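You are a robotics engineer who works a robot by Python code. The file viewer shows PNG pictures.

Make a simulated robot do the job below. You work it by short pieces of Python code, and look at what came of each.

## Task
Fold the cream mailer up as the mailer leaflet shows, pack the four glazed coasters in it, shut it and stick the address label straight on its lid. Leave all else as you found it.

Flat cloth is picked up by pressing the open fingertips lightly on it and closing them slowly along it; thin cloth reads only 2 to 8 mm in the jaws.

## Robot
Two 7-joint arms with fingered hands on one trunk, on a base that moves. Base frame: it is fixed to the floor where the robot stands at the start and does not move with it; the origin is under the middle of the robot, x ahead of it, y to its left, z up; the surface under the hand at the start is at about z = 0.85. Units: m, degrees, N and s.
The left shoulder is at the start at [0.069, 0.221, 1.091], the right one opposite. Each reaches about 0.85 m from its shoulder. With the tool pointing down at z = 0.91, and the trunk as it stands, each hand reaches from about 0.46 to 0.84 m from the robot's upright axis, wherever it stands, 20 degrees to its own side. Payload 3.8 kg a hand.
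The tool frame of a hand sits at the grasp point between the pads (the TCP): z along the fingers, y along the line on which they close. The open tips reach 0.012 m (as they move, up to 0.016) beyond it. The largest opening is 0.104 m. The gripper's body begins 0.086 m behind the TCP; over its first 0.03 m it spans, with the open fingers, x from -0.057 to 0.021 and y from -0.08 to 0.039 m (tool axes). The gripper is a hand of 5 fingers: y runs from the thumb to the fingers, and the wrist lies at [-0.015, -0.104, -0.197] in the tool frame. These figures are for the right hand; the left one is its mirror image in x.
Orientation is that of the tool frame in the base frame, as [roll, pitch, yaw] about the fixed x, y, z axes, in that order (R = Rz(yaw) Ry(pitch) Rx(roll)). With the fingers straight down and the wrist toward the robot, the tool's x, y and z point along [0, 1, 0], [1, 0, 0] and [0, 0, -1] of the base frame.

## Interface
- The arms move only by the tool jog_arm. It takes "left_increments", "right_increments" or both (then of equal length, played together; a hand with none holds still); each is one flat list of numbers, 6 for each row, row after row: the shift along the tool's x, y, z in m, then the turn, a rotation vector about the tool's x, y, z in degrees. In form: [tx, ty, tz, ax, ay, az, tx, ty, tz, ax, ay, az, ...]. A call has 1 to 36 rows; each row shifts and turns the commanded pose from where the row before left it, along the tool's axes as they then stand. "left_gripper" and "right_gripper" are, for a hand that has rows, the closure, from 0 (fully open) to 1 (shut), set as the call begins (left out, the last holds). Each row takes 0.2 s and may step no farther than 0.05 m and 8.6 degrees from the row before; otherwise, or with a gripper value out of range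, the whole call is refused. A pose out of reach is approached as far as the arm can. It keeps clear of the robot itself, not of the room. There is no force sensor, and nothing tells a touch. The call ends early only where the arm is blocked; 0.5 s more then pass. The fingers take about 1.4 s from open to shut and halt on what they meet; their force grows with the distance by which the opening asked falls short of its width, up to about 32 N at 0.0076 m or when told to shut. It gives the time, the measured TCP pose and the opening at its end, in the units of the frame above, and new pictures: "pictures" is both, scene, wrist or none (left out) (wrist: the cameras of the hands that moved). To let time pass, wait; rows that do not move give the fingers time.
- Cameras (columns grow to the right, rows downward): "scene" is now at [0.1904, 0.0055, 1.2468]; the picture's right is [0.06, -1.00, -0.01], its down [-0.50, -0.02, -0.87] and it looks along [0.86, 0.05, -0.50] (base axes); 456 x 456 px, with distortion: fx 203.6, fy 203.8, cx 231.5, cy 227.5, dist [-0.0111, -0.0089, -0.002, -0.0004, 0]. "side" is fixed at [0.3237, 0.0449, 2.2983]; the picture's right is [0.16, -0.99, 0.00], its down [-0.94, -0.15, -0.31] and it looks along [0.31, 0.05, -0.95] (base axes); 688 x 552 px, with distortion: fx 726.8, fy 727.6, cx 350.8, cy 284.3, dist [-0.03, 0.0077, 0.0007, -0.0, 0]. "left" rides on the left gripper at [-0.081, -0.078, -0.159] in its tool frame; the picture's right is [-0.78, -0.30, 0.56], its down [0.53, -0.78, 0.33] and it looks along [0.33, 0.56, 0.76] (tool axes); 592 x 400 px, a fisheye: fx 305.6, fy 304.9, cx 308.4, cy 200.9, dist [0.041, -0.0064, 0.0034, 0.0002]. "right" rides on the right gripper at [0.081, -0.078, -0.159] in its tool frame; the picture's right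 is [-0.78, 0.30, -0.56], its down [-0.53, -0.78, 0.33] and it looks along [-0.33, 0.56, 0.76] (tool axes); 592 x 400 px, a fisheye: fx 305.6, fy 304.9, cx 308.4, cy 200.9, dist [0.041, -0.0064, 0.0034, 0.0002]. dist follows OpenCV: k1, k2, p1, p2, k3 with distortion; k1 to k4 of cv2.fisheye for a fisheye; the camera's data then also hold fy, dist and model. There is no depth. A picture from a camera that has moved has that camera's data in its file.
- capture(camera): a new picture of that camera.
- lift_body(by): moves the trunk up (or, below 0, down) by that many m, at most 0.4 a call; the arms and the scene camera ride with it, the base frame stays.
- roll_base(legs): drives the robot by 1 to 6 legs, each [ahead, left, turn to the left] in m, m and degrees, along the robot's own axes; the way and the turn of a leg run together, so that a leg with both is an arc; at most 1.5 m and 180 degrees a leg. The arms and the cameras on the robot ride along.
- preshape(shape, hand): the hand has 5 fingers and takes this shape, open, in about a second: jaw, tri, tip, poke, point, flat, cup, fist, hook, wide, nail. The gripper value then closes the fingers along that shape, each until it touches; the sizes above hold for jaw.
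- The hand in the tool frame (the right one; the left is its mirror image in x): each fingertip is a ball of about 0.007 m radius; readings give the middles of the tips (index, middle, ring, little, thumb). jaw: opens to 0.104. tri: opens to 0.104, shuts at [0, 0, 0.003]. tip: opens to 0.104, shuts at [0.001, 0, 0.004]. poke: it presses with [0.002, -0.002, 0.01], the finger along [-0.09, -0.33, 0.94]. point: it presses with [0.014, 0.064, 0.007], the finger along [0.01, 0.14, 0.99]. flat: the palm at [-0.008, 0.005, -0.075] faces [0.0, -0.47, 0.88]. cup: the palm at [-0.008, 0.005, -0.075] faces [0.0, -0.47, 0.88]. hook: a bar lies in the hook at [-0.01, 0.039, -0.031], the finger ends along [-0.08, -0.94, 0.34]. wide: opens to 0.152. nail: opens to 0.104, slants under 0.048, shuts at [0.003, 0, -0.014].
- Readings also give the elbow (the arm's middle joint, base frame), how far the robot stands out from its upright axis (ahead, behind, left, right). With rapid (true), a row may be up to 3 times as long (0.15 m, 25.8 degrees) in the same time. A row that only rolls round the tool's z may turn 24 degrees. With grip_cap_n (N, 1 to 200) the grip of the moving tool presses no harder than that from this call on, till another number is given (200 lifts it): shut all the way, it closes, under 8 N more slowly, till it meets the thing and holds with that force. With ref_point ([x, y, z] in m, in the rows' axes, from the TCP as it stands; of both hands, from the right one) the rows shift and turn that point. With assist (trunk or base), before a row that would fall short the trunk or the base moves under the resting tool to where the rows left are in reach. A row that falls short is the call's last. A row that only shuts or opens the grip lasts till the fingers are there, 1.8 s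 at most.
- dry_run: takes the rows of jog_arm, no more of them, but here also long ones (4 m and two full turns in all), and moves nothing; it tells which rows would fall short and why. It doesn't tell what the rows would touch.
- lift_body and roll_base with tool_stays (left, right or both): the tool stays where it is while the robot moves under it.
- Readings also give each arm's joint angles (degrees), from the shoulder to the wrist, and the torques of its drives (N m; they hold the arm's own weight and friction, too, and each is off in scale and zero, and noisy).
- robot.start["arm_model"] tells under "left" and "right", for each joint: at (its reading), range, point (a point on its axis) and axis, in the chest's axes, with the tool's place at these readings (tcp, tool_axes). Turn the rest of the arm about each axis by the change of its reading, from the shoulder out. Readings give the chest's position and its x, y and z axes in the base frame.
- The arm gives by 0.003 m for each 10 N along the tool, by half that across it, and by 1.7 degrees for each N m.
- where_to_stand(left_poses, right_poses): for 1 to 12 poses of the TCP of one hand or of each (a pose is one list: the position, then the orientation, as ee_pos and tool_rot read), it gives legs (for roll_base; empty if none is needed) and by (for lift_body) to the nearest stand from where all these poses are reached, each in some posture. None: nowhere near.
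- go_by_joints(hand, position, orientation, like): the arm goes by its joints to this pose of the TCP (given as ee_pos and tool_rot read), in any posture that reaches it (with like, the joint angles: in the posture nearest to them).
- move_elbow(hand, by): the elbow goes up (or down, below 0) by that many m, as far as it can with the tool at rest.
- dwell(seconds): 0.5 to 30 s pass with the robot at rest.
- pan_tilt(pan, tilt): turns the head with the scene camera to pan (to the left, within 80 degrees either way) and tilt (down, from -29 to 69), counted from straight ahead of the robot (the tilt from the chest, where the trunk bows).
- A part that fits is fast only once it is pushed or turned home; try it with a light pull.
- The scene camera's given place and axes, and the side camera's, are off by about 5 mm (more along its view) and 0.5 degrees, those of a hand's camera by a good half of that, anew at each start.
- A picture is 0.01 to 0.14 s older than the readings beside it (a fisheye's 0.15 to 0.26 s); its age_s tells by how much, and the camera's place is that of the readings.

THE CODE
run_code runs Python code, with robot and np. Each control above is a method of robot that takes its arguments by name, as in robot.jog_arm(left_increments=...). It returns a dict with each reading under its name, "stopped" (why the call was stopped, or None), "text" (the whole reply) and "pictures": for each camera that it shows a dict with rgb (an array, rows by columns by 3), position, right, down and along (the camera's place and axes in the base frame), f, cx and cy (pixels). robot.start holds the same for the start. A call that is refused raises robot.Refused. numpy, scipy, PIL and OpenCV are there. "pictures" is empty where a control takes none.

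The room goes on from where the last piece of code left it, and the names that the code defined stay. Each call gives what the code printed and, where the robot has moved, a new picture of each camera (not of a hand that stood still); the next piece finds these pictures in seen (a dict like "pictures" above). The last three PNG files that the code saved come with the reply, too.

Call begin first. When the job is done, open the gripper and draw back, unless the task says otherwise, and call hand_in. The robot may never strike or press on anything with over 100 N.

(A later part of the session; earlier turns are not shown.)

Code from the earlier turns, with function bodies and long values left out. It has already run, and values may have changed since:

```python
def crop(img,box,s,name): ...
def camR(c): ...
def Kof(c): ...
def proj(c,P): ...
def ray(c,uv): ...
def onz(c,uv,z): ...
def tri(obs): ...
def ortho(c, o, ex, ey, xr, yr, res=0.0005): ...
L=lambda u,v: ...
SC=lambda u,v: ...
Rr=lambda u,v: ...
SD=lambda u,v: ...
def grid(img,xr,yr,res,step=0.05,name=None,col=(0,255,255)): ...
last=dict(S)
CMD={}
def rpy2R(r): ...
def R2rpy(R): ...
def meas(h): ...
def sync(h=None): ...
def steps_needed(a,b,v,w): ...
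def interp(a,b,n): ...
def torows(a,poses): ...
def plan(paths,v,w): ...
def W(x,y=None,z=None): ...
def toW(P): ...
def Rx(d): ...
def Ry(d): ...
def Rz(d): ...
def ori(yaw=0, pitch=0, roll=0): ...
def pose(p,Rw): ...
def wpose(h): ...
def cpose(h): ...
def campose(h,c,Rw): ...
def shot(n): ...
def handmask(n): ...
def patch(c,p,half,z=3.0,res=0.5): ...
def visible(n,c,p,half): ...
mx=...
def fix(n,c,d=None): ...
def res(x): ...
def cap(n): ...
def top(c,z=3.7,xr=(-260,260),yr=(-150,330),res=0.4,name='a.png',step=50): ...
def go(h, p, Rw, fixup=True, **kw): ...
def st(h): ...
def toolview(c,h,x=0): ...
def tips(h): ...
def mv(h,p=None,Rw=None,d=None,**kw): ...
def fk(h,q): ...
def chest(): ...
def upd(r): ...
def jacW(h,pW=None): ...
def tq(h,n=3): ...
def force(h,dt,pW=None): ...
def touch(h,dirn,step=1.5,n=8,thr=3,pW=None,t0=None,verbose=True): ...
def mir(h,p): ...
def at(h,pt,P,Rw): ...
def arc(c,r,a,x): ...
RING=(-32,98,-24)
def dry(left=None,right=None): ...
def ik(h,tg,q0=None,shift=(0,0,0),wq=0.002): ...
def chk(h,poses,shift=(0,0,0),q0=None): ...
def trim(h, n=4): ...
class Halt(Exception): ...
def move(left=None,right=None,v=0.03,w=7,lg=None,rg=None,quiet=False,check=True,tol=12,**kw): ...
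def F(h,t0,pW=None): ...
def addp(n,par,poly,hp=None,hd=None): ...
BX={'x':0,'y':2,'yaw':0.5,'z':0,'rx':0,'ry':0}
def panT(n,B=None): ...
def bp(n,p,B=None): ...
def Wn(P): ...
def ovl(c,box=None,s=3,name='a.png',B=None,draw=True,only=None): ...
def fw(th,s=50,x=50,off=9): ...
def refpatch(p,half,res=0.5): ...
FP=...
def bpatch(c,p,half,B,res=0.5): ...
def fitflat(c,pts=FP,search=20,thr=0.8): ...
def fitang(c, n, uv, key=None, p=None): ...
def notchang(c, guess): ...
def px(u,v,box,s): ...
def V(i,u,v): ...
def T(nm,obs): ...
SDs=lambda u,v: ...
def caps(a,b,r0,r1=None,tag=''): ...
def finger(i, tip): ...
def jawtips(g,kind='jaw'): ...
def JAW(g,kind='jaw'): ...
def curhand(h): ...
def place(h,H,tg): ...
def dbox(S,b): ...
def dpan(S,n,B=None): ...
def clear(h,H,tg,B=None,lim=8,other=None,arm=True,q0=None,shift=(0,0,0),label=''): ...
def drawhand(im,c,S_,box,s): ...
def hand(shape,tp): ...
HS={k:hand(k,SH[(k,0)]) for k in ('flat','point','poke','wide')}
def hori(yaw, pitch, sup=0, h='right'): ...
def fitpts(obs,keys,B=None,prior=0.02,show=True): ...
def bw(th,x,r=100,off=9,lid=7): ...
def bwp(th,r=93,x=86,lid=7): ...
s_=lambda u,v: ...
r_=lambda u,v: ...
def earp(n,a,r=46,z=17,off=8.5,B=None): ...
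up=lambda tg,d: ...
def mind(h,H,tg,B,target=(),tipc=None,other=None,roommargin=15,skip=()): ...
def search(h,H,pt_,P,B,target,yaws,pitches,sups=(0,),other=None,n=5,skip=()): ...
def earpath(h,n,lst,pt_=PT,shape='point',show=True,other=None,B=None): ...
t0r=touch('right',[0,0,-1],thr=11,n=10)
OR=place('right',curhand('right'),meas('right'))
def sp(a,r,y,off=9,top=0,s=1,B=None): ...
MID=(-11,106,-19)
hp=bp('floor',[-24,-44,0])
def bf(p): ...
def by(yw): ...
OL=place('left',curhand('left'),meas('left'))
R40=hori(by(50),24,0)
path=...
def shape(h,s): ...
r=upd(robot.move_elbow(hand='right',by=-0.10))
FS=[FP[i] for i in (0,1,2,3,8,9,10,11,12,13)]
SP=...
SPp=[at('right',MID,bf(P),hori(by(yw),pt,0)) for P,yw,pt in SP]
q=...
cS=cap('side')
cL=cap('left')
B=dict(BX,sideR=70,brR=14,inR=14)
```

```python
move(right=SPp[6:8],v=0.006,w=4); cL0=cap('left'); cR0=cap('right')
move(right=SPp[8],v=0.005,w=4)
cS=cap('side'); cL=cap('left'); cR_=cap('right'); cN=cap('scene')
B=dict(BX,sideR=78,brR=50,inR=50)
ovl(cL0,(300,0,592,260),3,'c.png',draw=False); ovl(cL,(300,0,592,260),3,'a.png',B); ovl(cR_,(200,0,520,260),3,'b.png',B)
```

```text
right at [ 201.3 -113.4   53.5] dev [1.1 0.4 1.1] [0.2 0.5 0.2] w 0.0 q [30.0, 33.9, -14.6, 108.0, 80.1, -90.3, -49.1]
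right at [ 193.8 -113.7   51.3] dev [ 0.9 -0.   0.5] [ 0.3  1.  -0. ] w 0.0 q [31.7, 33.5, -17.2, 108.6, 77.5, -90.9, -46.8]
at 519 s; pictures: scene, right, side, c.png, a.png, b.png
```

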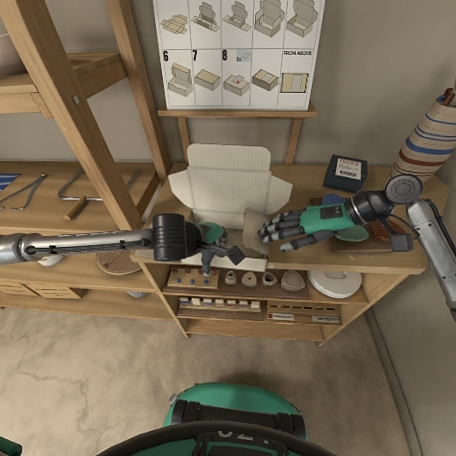

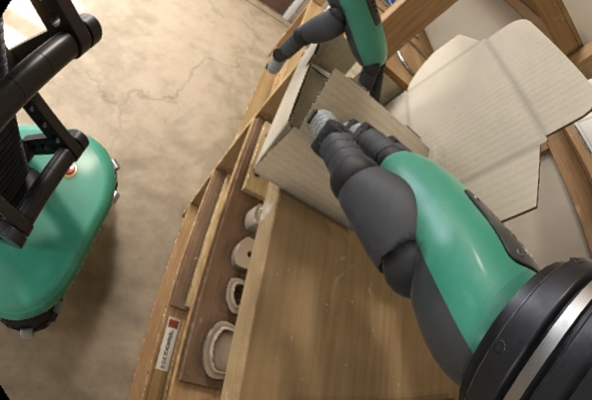

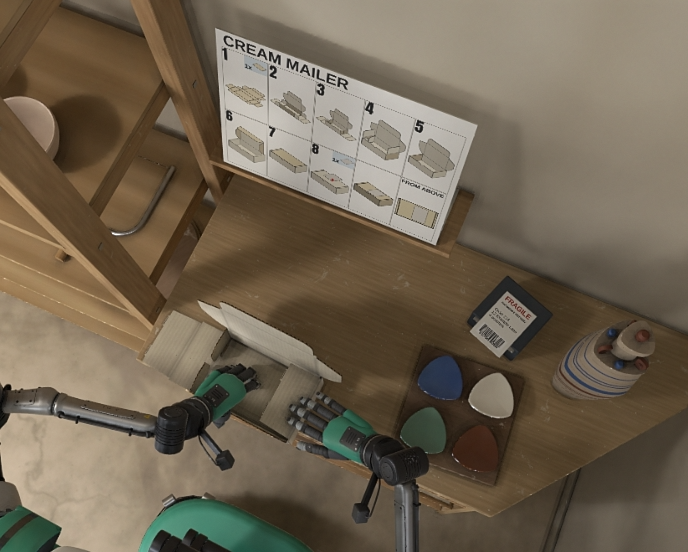

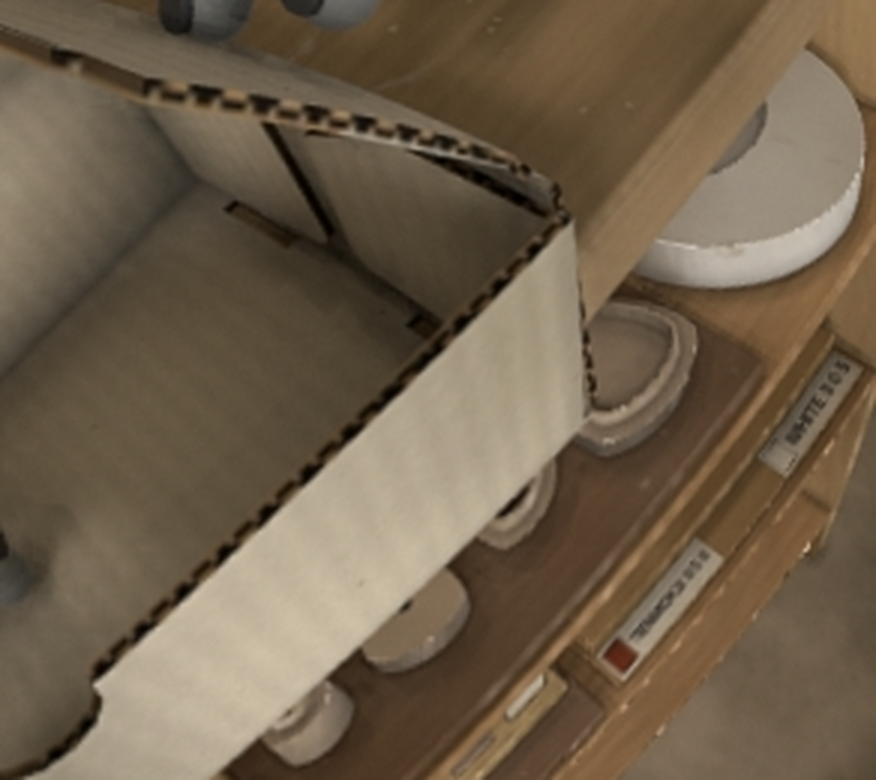

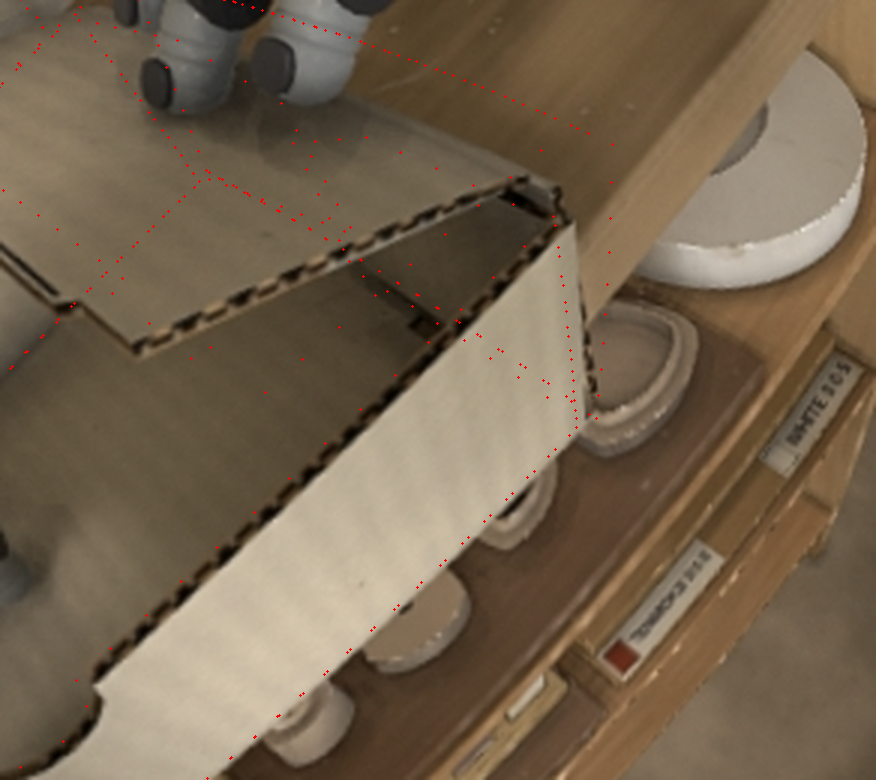

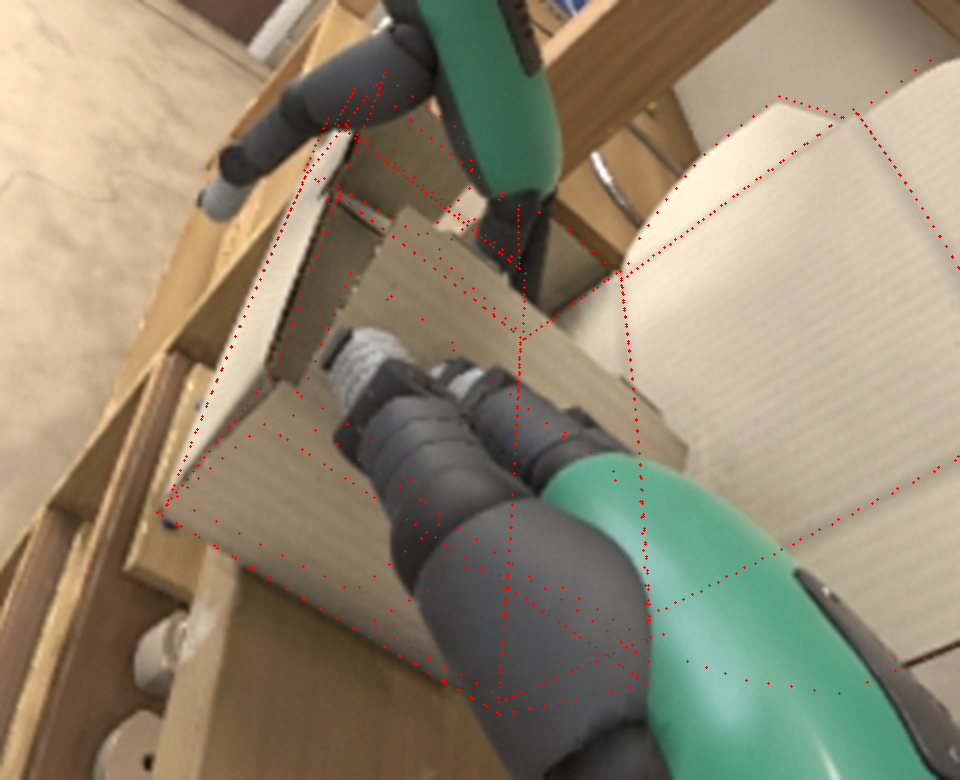

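```python
l_=lambda u,v:px(u,v,(300,0),3)
B=dict(BX,sideR=90,brR=40,inR=40)
fitpts([(cL,'inR',(239.5,-61),l_(136,348)),(cL,'inR',(177.5,-63.5),l_(522,180)),(cL,'sideR',(172,-68),l_(560,190)),(cL,'front',(104.5,-129.5),l_(570,220))],['sideR','brR','inR','front'],B)
move(right=[at('right',MID,bf(P),hori(by(85),pt,0)) for P,pt in (([82,-10,73],-2),([79,-10,64],-12))],v=0.005,w=3)
cL0=cap('left'); ovl(cL0,(300,0,592,260),3,'c.png',draw=False)
move(right=[at('right',MID,bf(P),hori(by(85),pt,0)) for P,pt in (([84,-10,80],-5),([100,-10,100],0),([135,-10,112],8),([175,-10,110],10))],v=0.007,w=3); robot.dwell(seconds=0.5)
cS=cap('side'); cL=cap('left'); cR_=cap('right')
B=dict(BX,sideR=62,brR=37,inR=37)
ovl(cL,(300,0,592,260),3,'a.png',B); ovl(cR_,(150,0,520,300),3,'b.png',B)
```

```text
{'sideR': 89.7, 'brR': 50.3, 'inR': 17.5, 'front': 84.3} res [0.6 1.3 0.  0.9]
right at [ 186.1 -113.5   68.4] dev [-1.4  0.4  0.9] [0.2 0.6 0.5] w 0.0 q [45.2, 31.9, -30.0, 108.1, 68.6, -101.3, -36.0]
right at [ 276.9 -115.2   72.9] dev [-0.1  0.9  0. ] [-0.1 -0.3 -0. ] w 0.0 q [27.8, 41.1, -5.8, 104.6, 89.4, -94.3, -55.6]
at 526 s; pictures: scene, right, side, c.png, a.png, b.png
```

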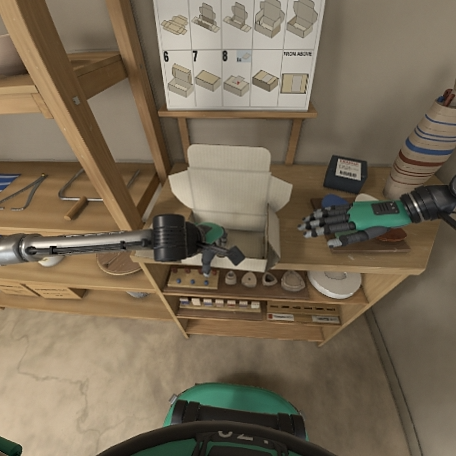

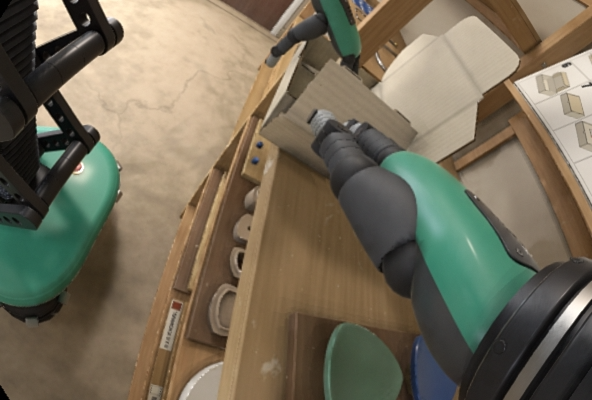

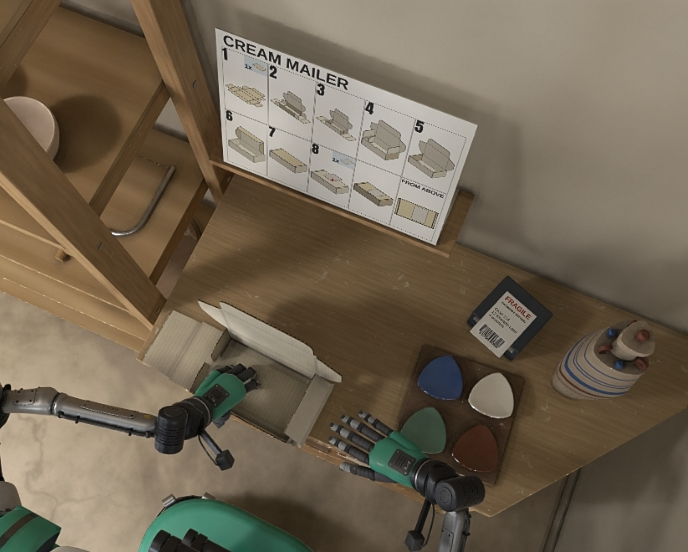

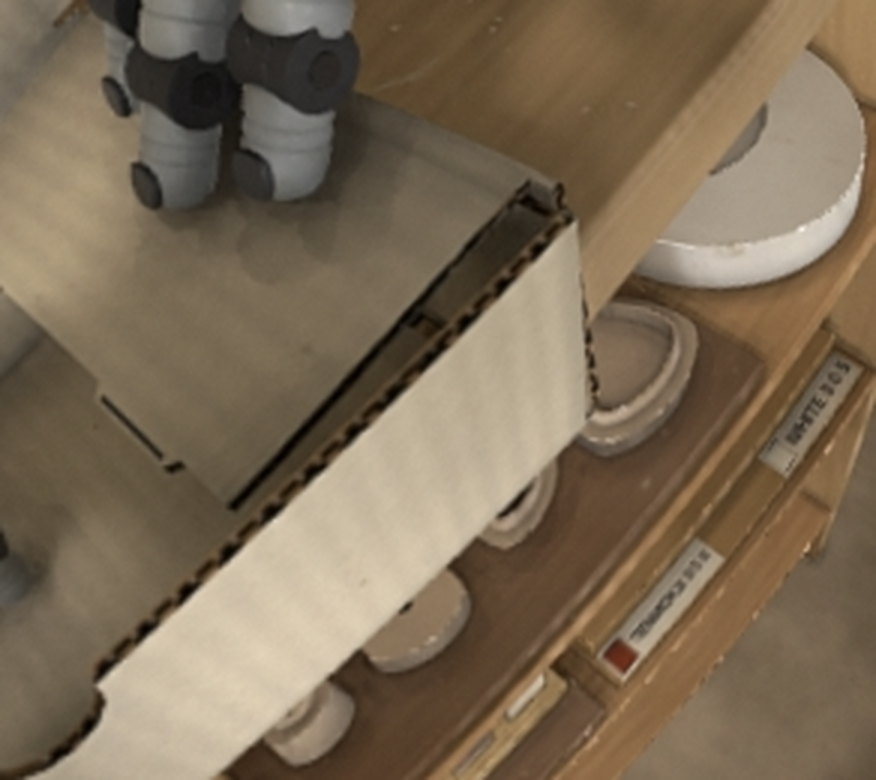

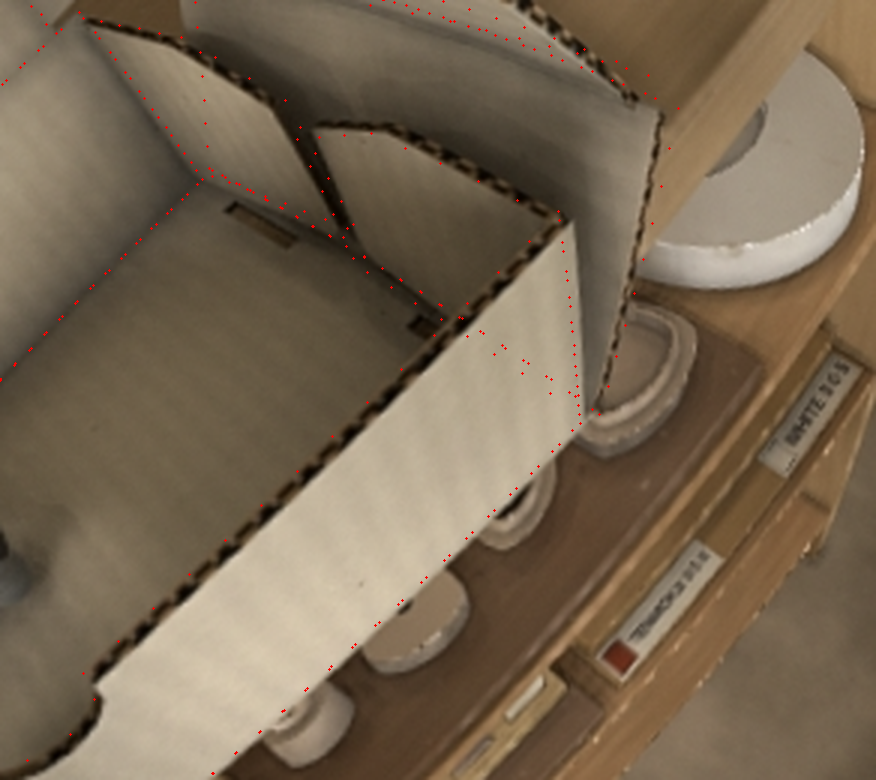

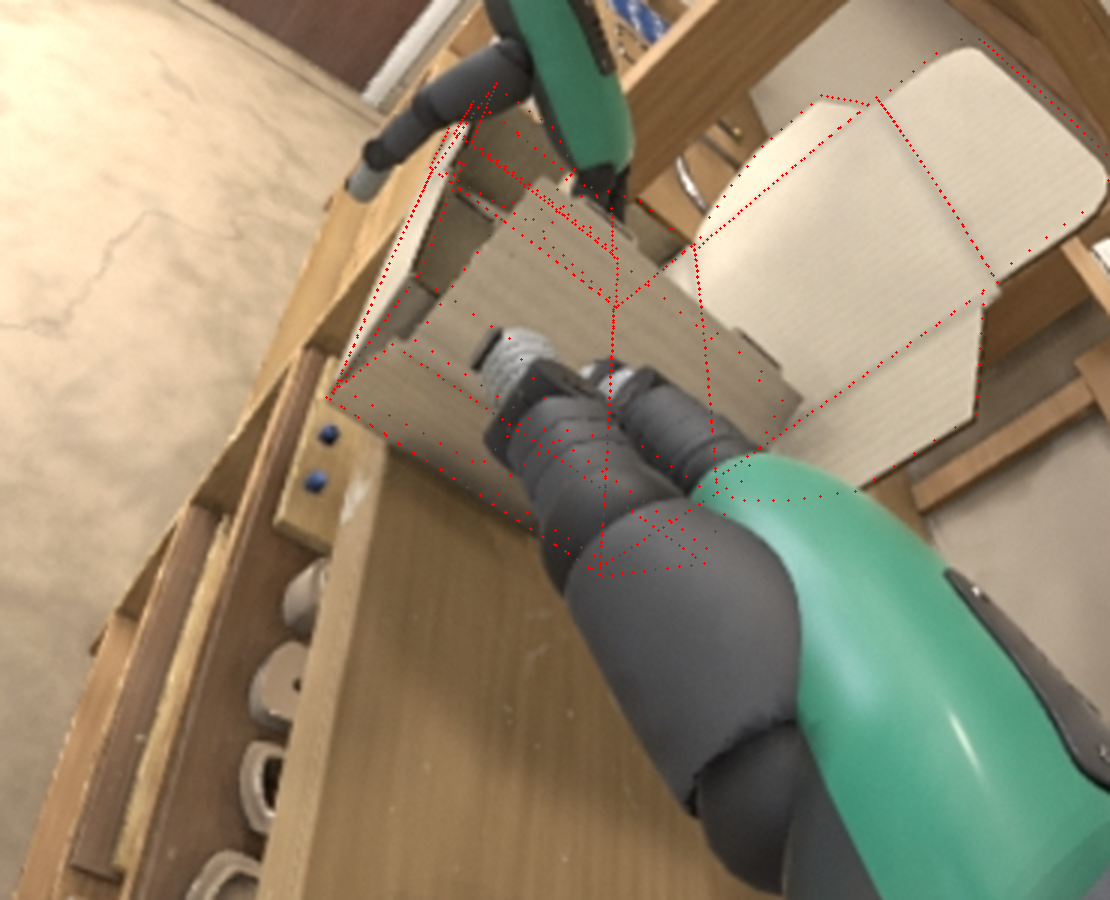

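```python
r_=lambda u,v:px(u,v,(150,0),3)
BX.update(sideR=65,brR=35,inR=20,front=84.3)
fitpts([(cL,'inR',(177.5,-63.5),l_(632,97)),(cL,'sideR',(172,-68),l_(661,113)),(cR_,'inR',(239.5,-61),r_(542,177)),(cR_,'inR',(239.5,61),r_(803,398)),(cR_,'sideR',(172,-68),r_(392,338))],['sideR','brR','inR'])
mv('right',[370,-130,130],ori(60,10,0))
mv('left',d=[0,0,95],v=0.02); shape('left','tri')
Pp=bp('front',[0,-66.3-30],dict(BX,front=87)); RLp=ori(BX['yaw'],0,0)
mv('left',Pp+[0,3,70],RLp,lg=0.55); mv('left',Pp+[0,3,0],RLp,v=0.015)
move(left=CMD['left'],lg=1,grip_cap_n=20); upd(robot.dwell(seconds=0.8)); print(np.round(tips('left'),1))
mv('left',d=[0,0,2])
mv('left',[95,-138,Pp[2]+2],ori(7,0,0),v=0.008,w=1)
cS=cap('side'); BX.update(x=88,y=-74,yaw=5); fitflat(cS,pts=FS,thr=0.7); ovl(cS,(140,265,480,525),3,'b.png')
```

```text
{'sideR': 64.2, 'brR': 71.1, 'inR': -13.4} res [0.3 1.7 0.7 0.3 1.3]
left at [   0.9 -144.    32.1] dev [-0.3 -1.4 -0.9] [-0.2 -0.1  0.2] w 0.0 q [77.0, 44.8, -87.4, 131.2, 34.8, -87.3, 85.7]
[[  12.  -144.    27.8]
 [  -9.1 -140.9   30.1]
 [ -24.7 -149.9   95. ]
 [ -36.5 -150.    99.9]
 [   0.4 -152.5   29.2]]
n 2 [ 91.57 -72.88   4.6 ] res 0.05
at 540 s; pictures: scene, right, left, side, b.png
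```

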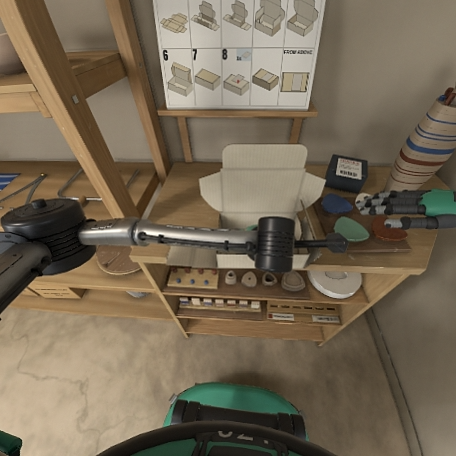

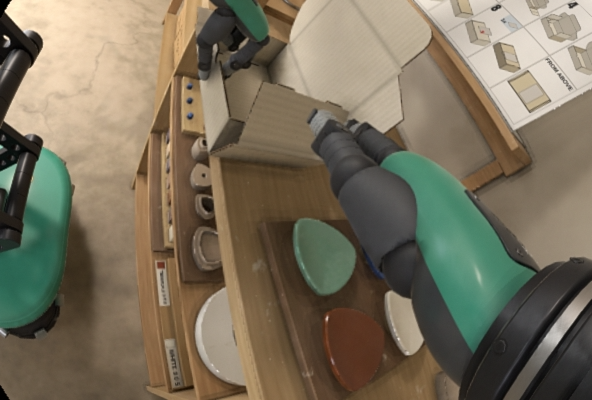

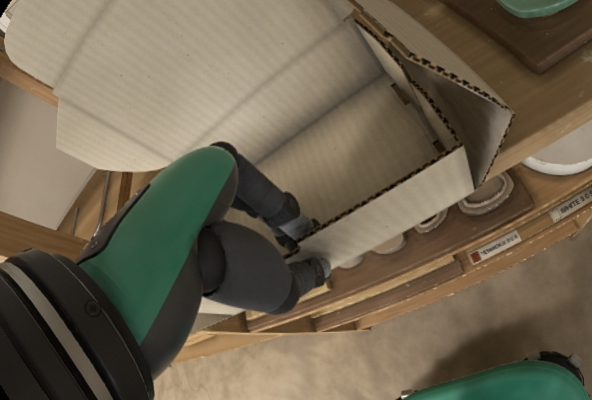

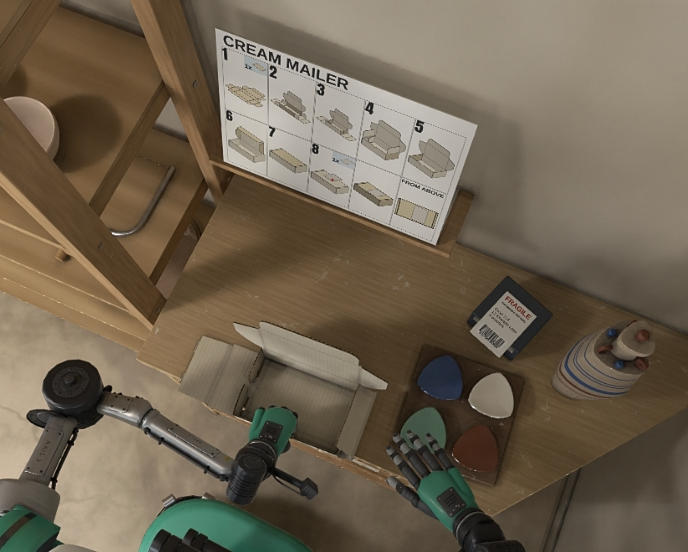

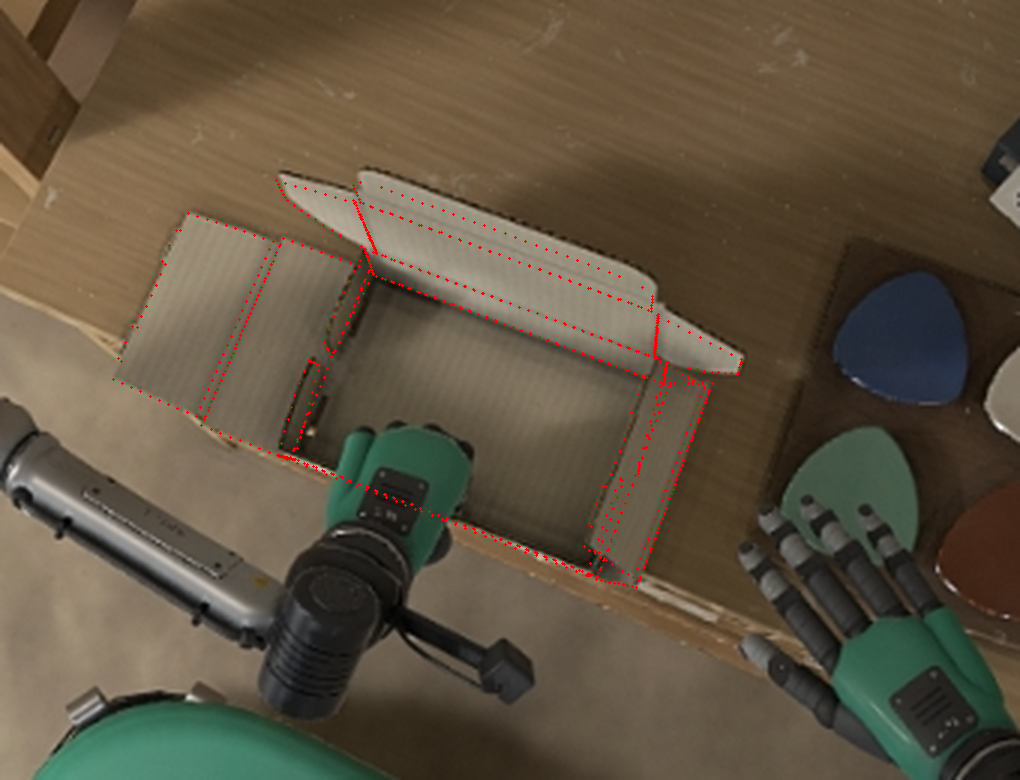

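```python
BX.update(brR=45,inR=13)
mv('left',d=[0,0,-2]); move(left=CMD['left'],lg=0.5,quiet=True); upd(robot.dwell(seconds=0.6))
mv('left',d=[0,0,75],v=0.015); mv('left',[-90,-160,120],ori(-35,10,0)); shape('left','flat'); shape('right','jaw')
cS=cap('side'); fitflat(cS,pts=FS,thr=0.7)
hp=bp('floor',[20,-44,0]); RRh=ori(by(14),0,0)
mv('right',[hp[0]+60,hp[1]-30,170],RRh,rg=0.2); mv('right',[hp[0],hp[1],110]); mv('right',[hp[0],hp[1],32]); trim('right',2); mv('right',d=[0,0,-14])
t0r=touch('right',[0,0,-1],thr=12,n=12,pW=bp('floor',[20,0,0]),verbose=False); print(F('right',t0r,bp('floor',[20,0,0])),np.round(tips('right'),1))
OR=place('right',curhand('right'),meas('right'))
cS=cap('side'); fitflat(cS,pts=FS,thr=0.7)
mx=lambda P:[-P[0],P[1],P[2]]
APL=[at('left',RING,bf(mx([198,-92,35])),hori(by(-55),22,0,'left')),at('left',RING,bf(mx([198,-92,-15])),hori(by(-50),24,0,'left'))]
SP=[([178,-56,-15],50,24),([178,-56,10],50,24),([178,-55,30],58,24),([171,-54,50],70,22),([156,-35,69],74,20),([134,-14,84],77,16),([112,-10,90],78,12),([97,-10,86],79,8),([88,-10,79],80,5),([82,-10,73],80,-2),([79,-10,64],80,-12)]
SPp=[at('left',MID,bf(mx(P)),hori(by(-yw),pt,0,'left')) for P,yw,pt in SP]; q=None
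for tg,a in zip(APL+SPp,[(0,0)]*3+[(14,0),(27,4),(41,8),(56,15),(76,20),(88,35),(90,55),(90,68),(90,85),(90,103)]):
    q=clear('left',HS['flat'],tg,dict(BX,sideL=a[0],brL=a[1]*.7,inL=a[1]*.3),q0=q,other=OR,label=a)
ovl(cS,(140,265,480,525),3,'b.png')
```

```text
NOTE ['left hand out of reach, approached as far as the arm can: row 6 (row 6: joint 4 at its end (1 is at the shoulder); short by 0.01 m and 2.0 degrees)']
left at [ -56.1 -153.7  113.8] dev [33.9  6.3 -6.2] [-2.1  0.4  8.2] w 0.0518 q [78.4, 72.9, -75.5, 143.8, 50.6, -60.8, 52.3]
Traceback (most recent call last):
  File "code88", line 4, in <module>
    mv('left',d=[0,0,75],v=0.015); mv('left',[-90,-160,120],ori(-35,10,0)); shape('left','flat'); shape('right','jaw')
                                   ~~^^^^^^^^^^^^^^^^^^^^^^^^^^^^^^^^^^^^^
  File "code17", line 10, in mv
    return move(**{h:pose(p,Rc if Rw is None else Rw)},**kw)
  File "code26", line 21, in move
    raise Halt('stopped %s %s'%(r['stopped'],bad))
Halt: stopped None ['left']
at 546 s; pictures: scene, left, side
```

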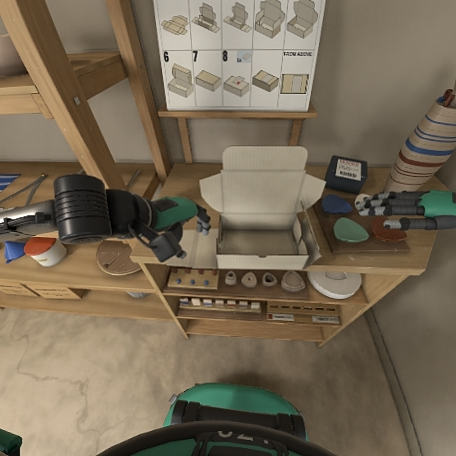

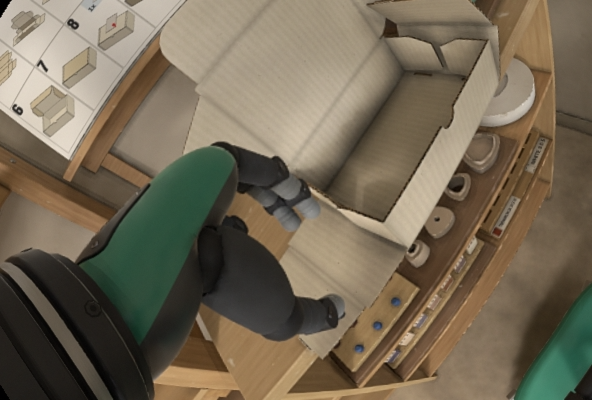

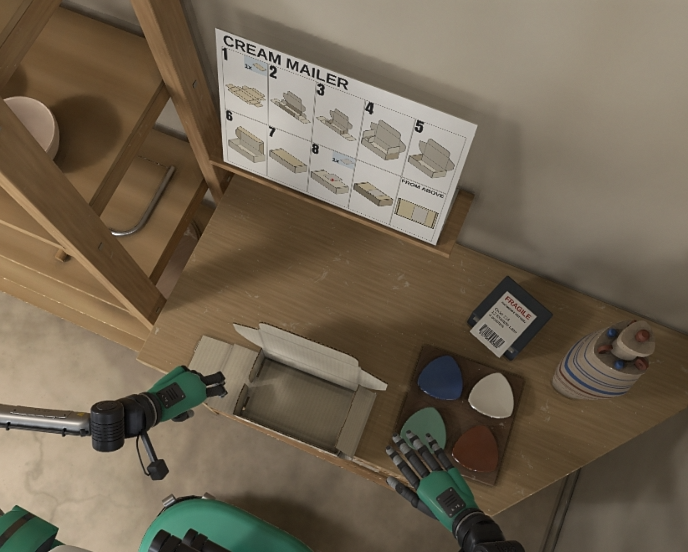

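```python
r=upd(robot.roll_base(legs=[[-0.05,-0.025,0]])); sync(); print(r['stopped'],toW(chest()[0]))
mv('left',[-90,-170,110],ori(-45,10,0)); shape('left','flat'); shape('right','jaw')
cS=cap('side'); fitflat(cS,pts=FS,thr=0.7)
hp=bp('floor',[20,-44,0]); RRh=ori(by(14),0,0)
mv('right',[hp[0]+60,hp[1]-30,170],RRh,rg=0.2); mv('right',[hp[0],hp[1],110]); mv('right',[hp[0],hp[1],32]); trim('right',2); mv('right',d=[0,0,-14])
t0r=touch('right',[0,0,-1],thr=12,n=12,pW=bp('floor',[20,0,0]),verbose=False); print(F('right',t0r,bp('floor',[20,0,0])),np.round(tips('right'),1))
OR=place('right',curhand('right'),meas('right'))
cS=cap('side'); fitflat(cS,pts=FS,thr=0.7)
mx=lambda P:[-P[0],P[1],P[2]]
APL=[at('left',RING,bf(mx([198,-92,35])),hori(by(-55),22,0,'left')),at('left',RING,bf(mx([198,-92,-15])),hori(by(-50),24,0,'left'))]
SP=[([178,-56,-15],50,24),([178,-56,10],50,24),([178,-55,30],58,24),([171,-54,50],70,22),([156,-35,69],74,20),([134,-14,84],77,16),([112,-10,90],78,12),([97,-10,86],79,8),([88,-10,79],80,5),([82,-10,73],80,-2),([79,-10,64],80,-12)]
SPp=[at('left',MID,bf(mx(P)),hori(by(-yw),pt,0,'left')) for P,yw,pt in SP]; q=None
for tg,a in zip(APL+SPp,[(0,0)]*3+[(14,0),(27,4),(41,8),(56,15),(76,20),(88,35),(90,55),(90,68),(90,85),(90,103)]):
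    q=clear('left',HS['flat'],tg,dict(BX,sideL=a[0],brL=a[1]*.7,inL=a[1]*.3),q0=q,other=OR,label=a)
ovl(cS,(140,265,480,525),3,'b.png')
```

```text
None [  84.9528 -602.6628  318.9   ]
n 4 [ 91.36 -72.41   4.34] res 2.79
right trim [ 0.4 -0.3  0.8] [ 0.1  0.2 -0.2]
[ 2.7 -2.8 12.9] [[  93.7  -70.5   10.8]
 [ 110.7  -66.    10.7]
 [ 125.7  -61.    14.9]
 [ 140.   -54.8   29.1]
 [ 132.1 -162.9    9.6]]
n 1 [ 91.36 -72.41   4.34] res 0.0
(0, 0) l [-142, -256, -24] q[115, 104, -146, 129, 127, -15, -74] 
(0, 0) l [-134, -258, -77] q[100, 89, -146, 124, 66, 13, -10] 
(0, 0) l [-138, -212, -75] q[102, 81, -145, 117, 66, 14, -3] TABLE/r 4; inL/r 2
(14, 0) l [-138, -212, -50] q[108, 87, -146, 121, 51, 9, 12] TABLE/r 7; sideL/m 3; brL/m 2; inL/m 1
(27, 4) l [-147, -202, -30] q[114, 87, -146, 117, -4, 17, 66] sideL/m 5; brL/m 1; inL/m 0
(41, 8) l [-154, -187, -7] q[120, 81, -146, 109, -16, 31, 77] sideL/m 7; brL/m 3; inL/m -1
(56, 15) l [-145, -162, 15] q[122, 74, -145, 105, -16, 35, 82] brL/m 4; inL/m -1
(76, 20) l [-130, -136, 37] q[125, 66, -145, 101, -16, 37, 88] inL/m 3
(88, 35) l [-112, -129, 49] q[129, 60, -146, 102, -19, 35, 95] inL/m 5
(90, 55) l [-100, -127, 52] q[130, 56, -146, 102, -23, 35, 101] inL/m -1
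(90, 68) l [-94, -125, 51] q[130, 53, -146, 102, -26, 35, 105] brL/r 5; inL/m -7
(90, 85) l [-90, -126, 58] q[132, 48, -146, 102, -34, 36, 117] brL/r 4; inL/m -7
(90, 103) l [-88, -126, 67] q[135, 41, -146, 101, -42, 41, 129] sideL/r 7; brL/r 3; inL/m -7
at 565 s; pictures: scene, right, left, side, b.png
```

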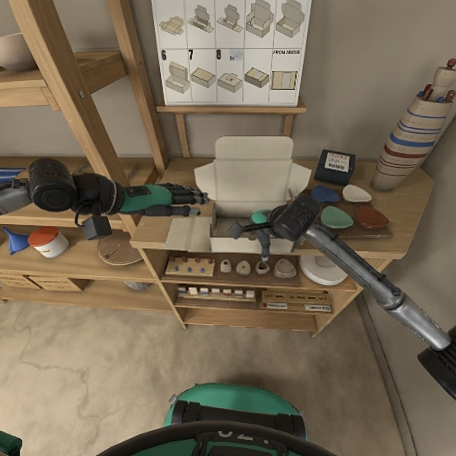

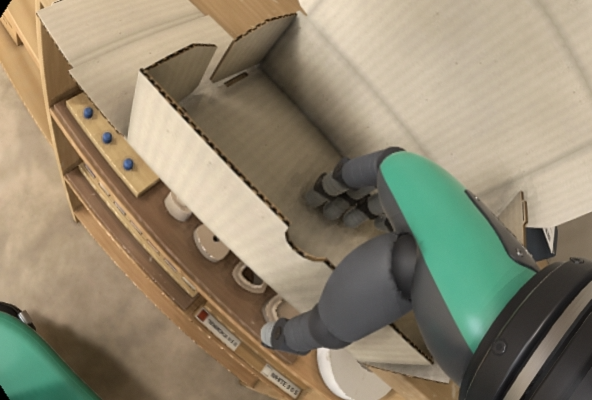

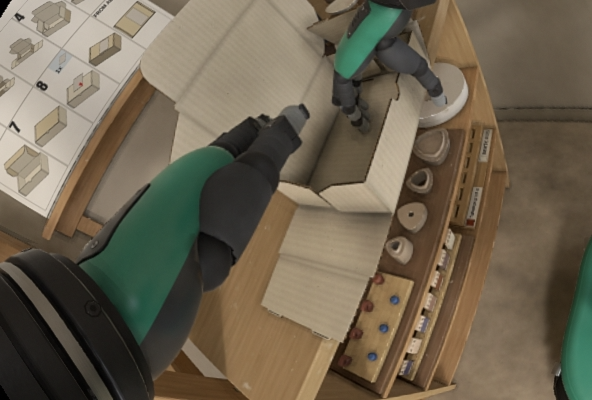

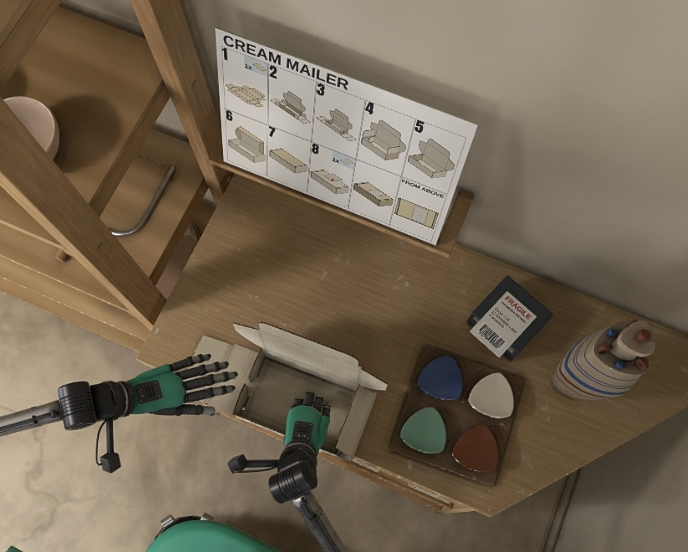

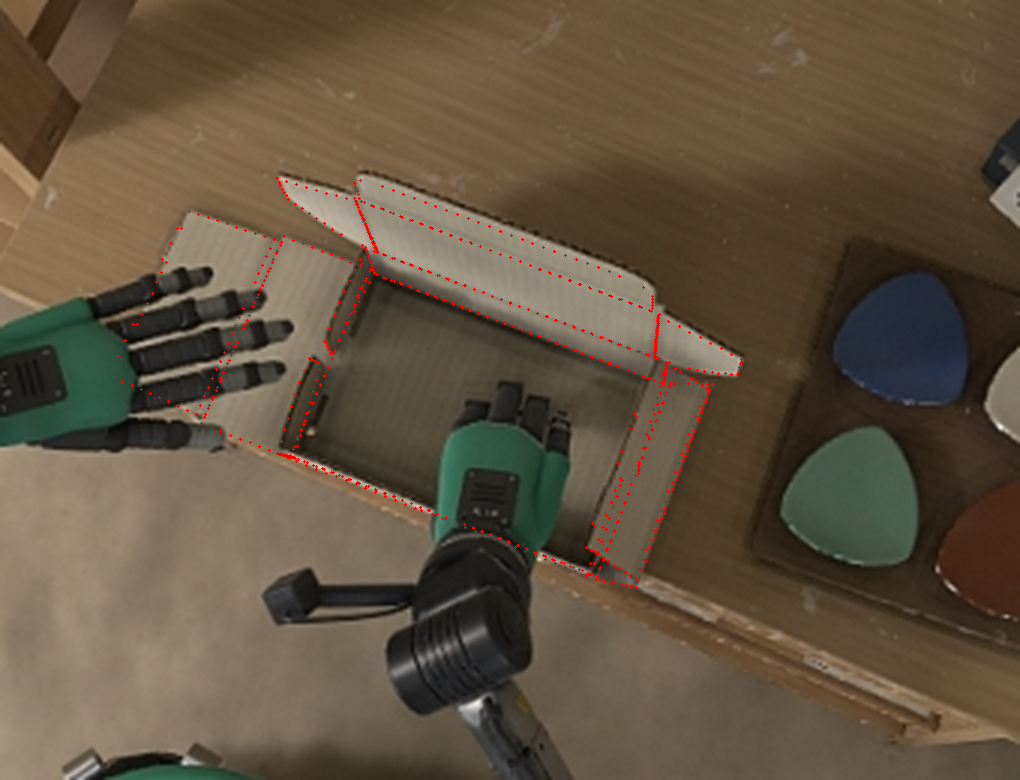

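```python
r=upd(robot.move_elbow(hand='left',by=-0.15)); st('left'); print(toW(r['left_elbow']))
q=None
for tg in [APL[0],SPp[0],SPp[3],SPp[6],SPp[-1]]: q=clear('left',HS['flat'],tg,dict(BX,sideL=90),q0=q,other=OR,lim=0)
move(left=[at('left',RING,bf(mx([198,-85,100])),hori(by(-60),18,0,'left'))]+APL,v=0.02); trim('left',2)
move(left=SPp[0],v=0.01); print(np.round(tips('left')))
ovl(cap('side'),(100,265,440,525),3,'b.png')
```

```text
left at [ -87.7 -172.3  112.1] dev [ 2.3 -2.3  2.1] [ 0.2  0.1 -0. ] w 0.0 q [17.9, 55.4, -6.6, 131.1, 69.2, -69.0, -3.5]
[-375.932  -499.8549  154.1   ]
 l [-142, -256, -24] q[-5, 103, -36, 129, 50, 14, 14] 
 l [-138, -212, -75] q[15, 84, -53, 117, 26, 7, 31] 
 l [-154, -187, -7] q[36, 84, -57, 109, -36, 35, 92] 
 l [-112, -129, 49] q[60, 69, -61, 103, -65, 53, 123] inL/m -5
 l [-88, -126, 67] q[76, 55, -70, 102, -88, 74, 148] inL/r -10
left at [-133.9 -257.7  -74.4] dev [-0.1  0.   2.4] [0.2 0.1 0. ] w 0.0 q [-31.4, 28.5, 14.9, 124.0, 82.3, -47.1, -62.5]
left trim [-0.6 -0.2  2.1] [0.2 0.1 0. ]
left at [-137.7 -212.5  -76.3] dev [ 0.2 -0.6 -0.8] [ 0.6 -0.  -0.1] w 0.0 q [-20.9, 30.9, 10.6, 117.0, 81.2, -48.0, -59.8]
[[ -73. -168.  -15.]
 [ -82. -144.  -15.]
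 [-102. -136.  -15.]
 [-137. -137.  -12.]
 [ -86. -220.  -10.]]
at 574 s; pictures: scene, left, side, b.png
```

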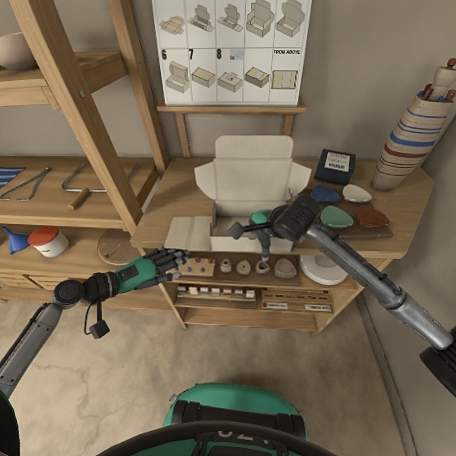

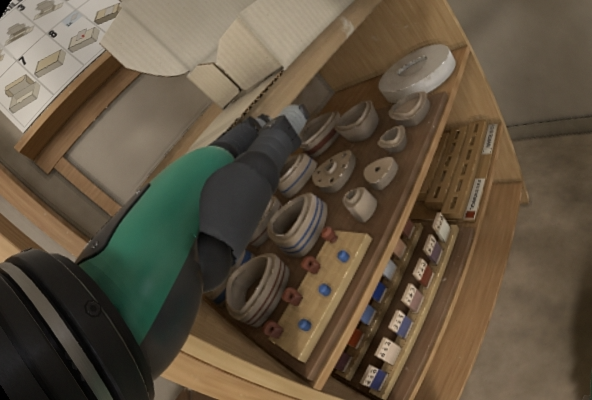

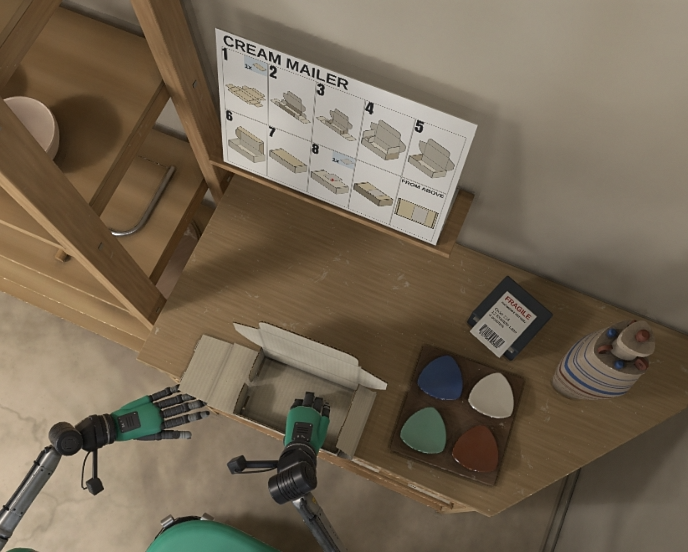

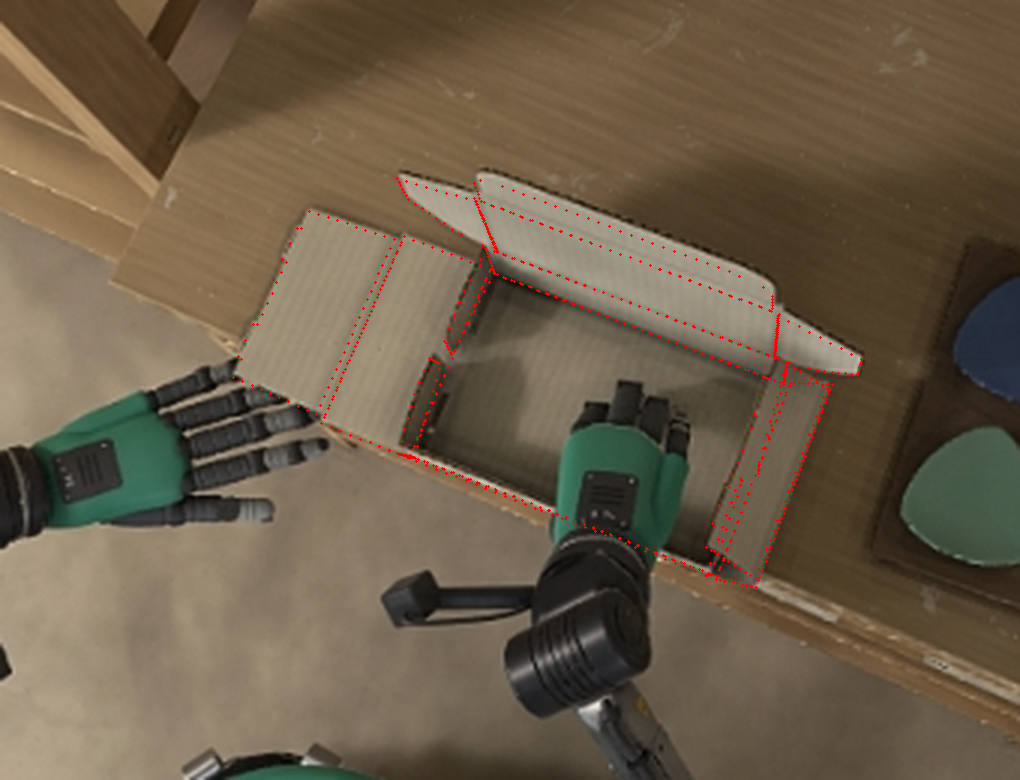

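```python
move(left=SPp[1:7],v=0.008,w=4)
cR_=cap('right'); B=dict(BX,sideL=88,brL=25,inL=10)
ovl(cR_,(0,0,330,280),3,'a.png',B); ovl(cap('side'),(100,265,440,525),3,'b.png',B)
```

```text
left at [-112.9 -129.2   47.4] dev [-0.8  0.3 -2. ] [ 0.  -0.1  0.2] w 0.0 q [27.4, 44.4, -12.3, 102.4, 88.3, -79.2, -51.1]
at 580 s; pictures: scene, left, side, a.png, b.png
```

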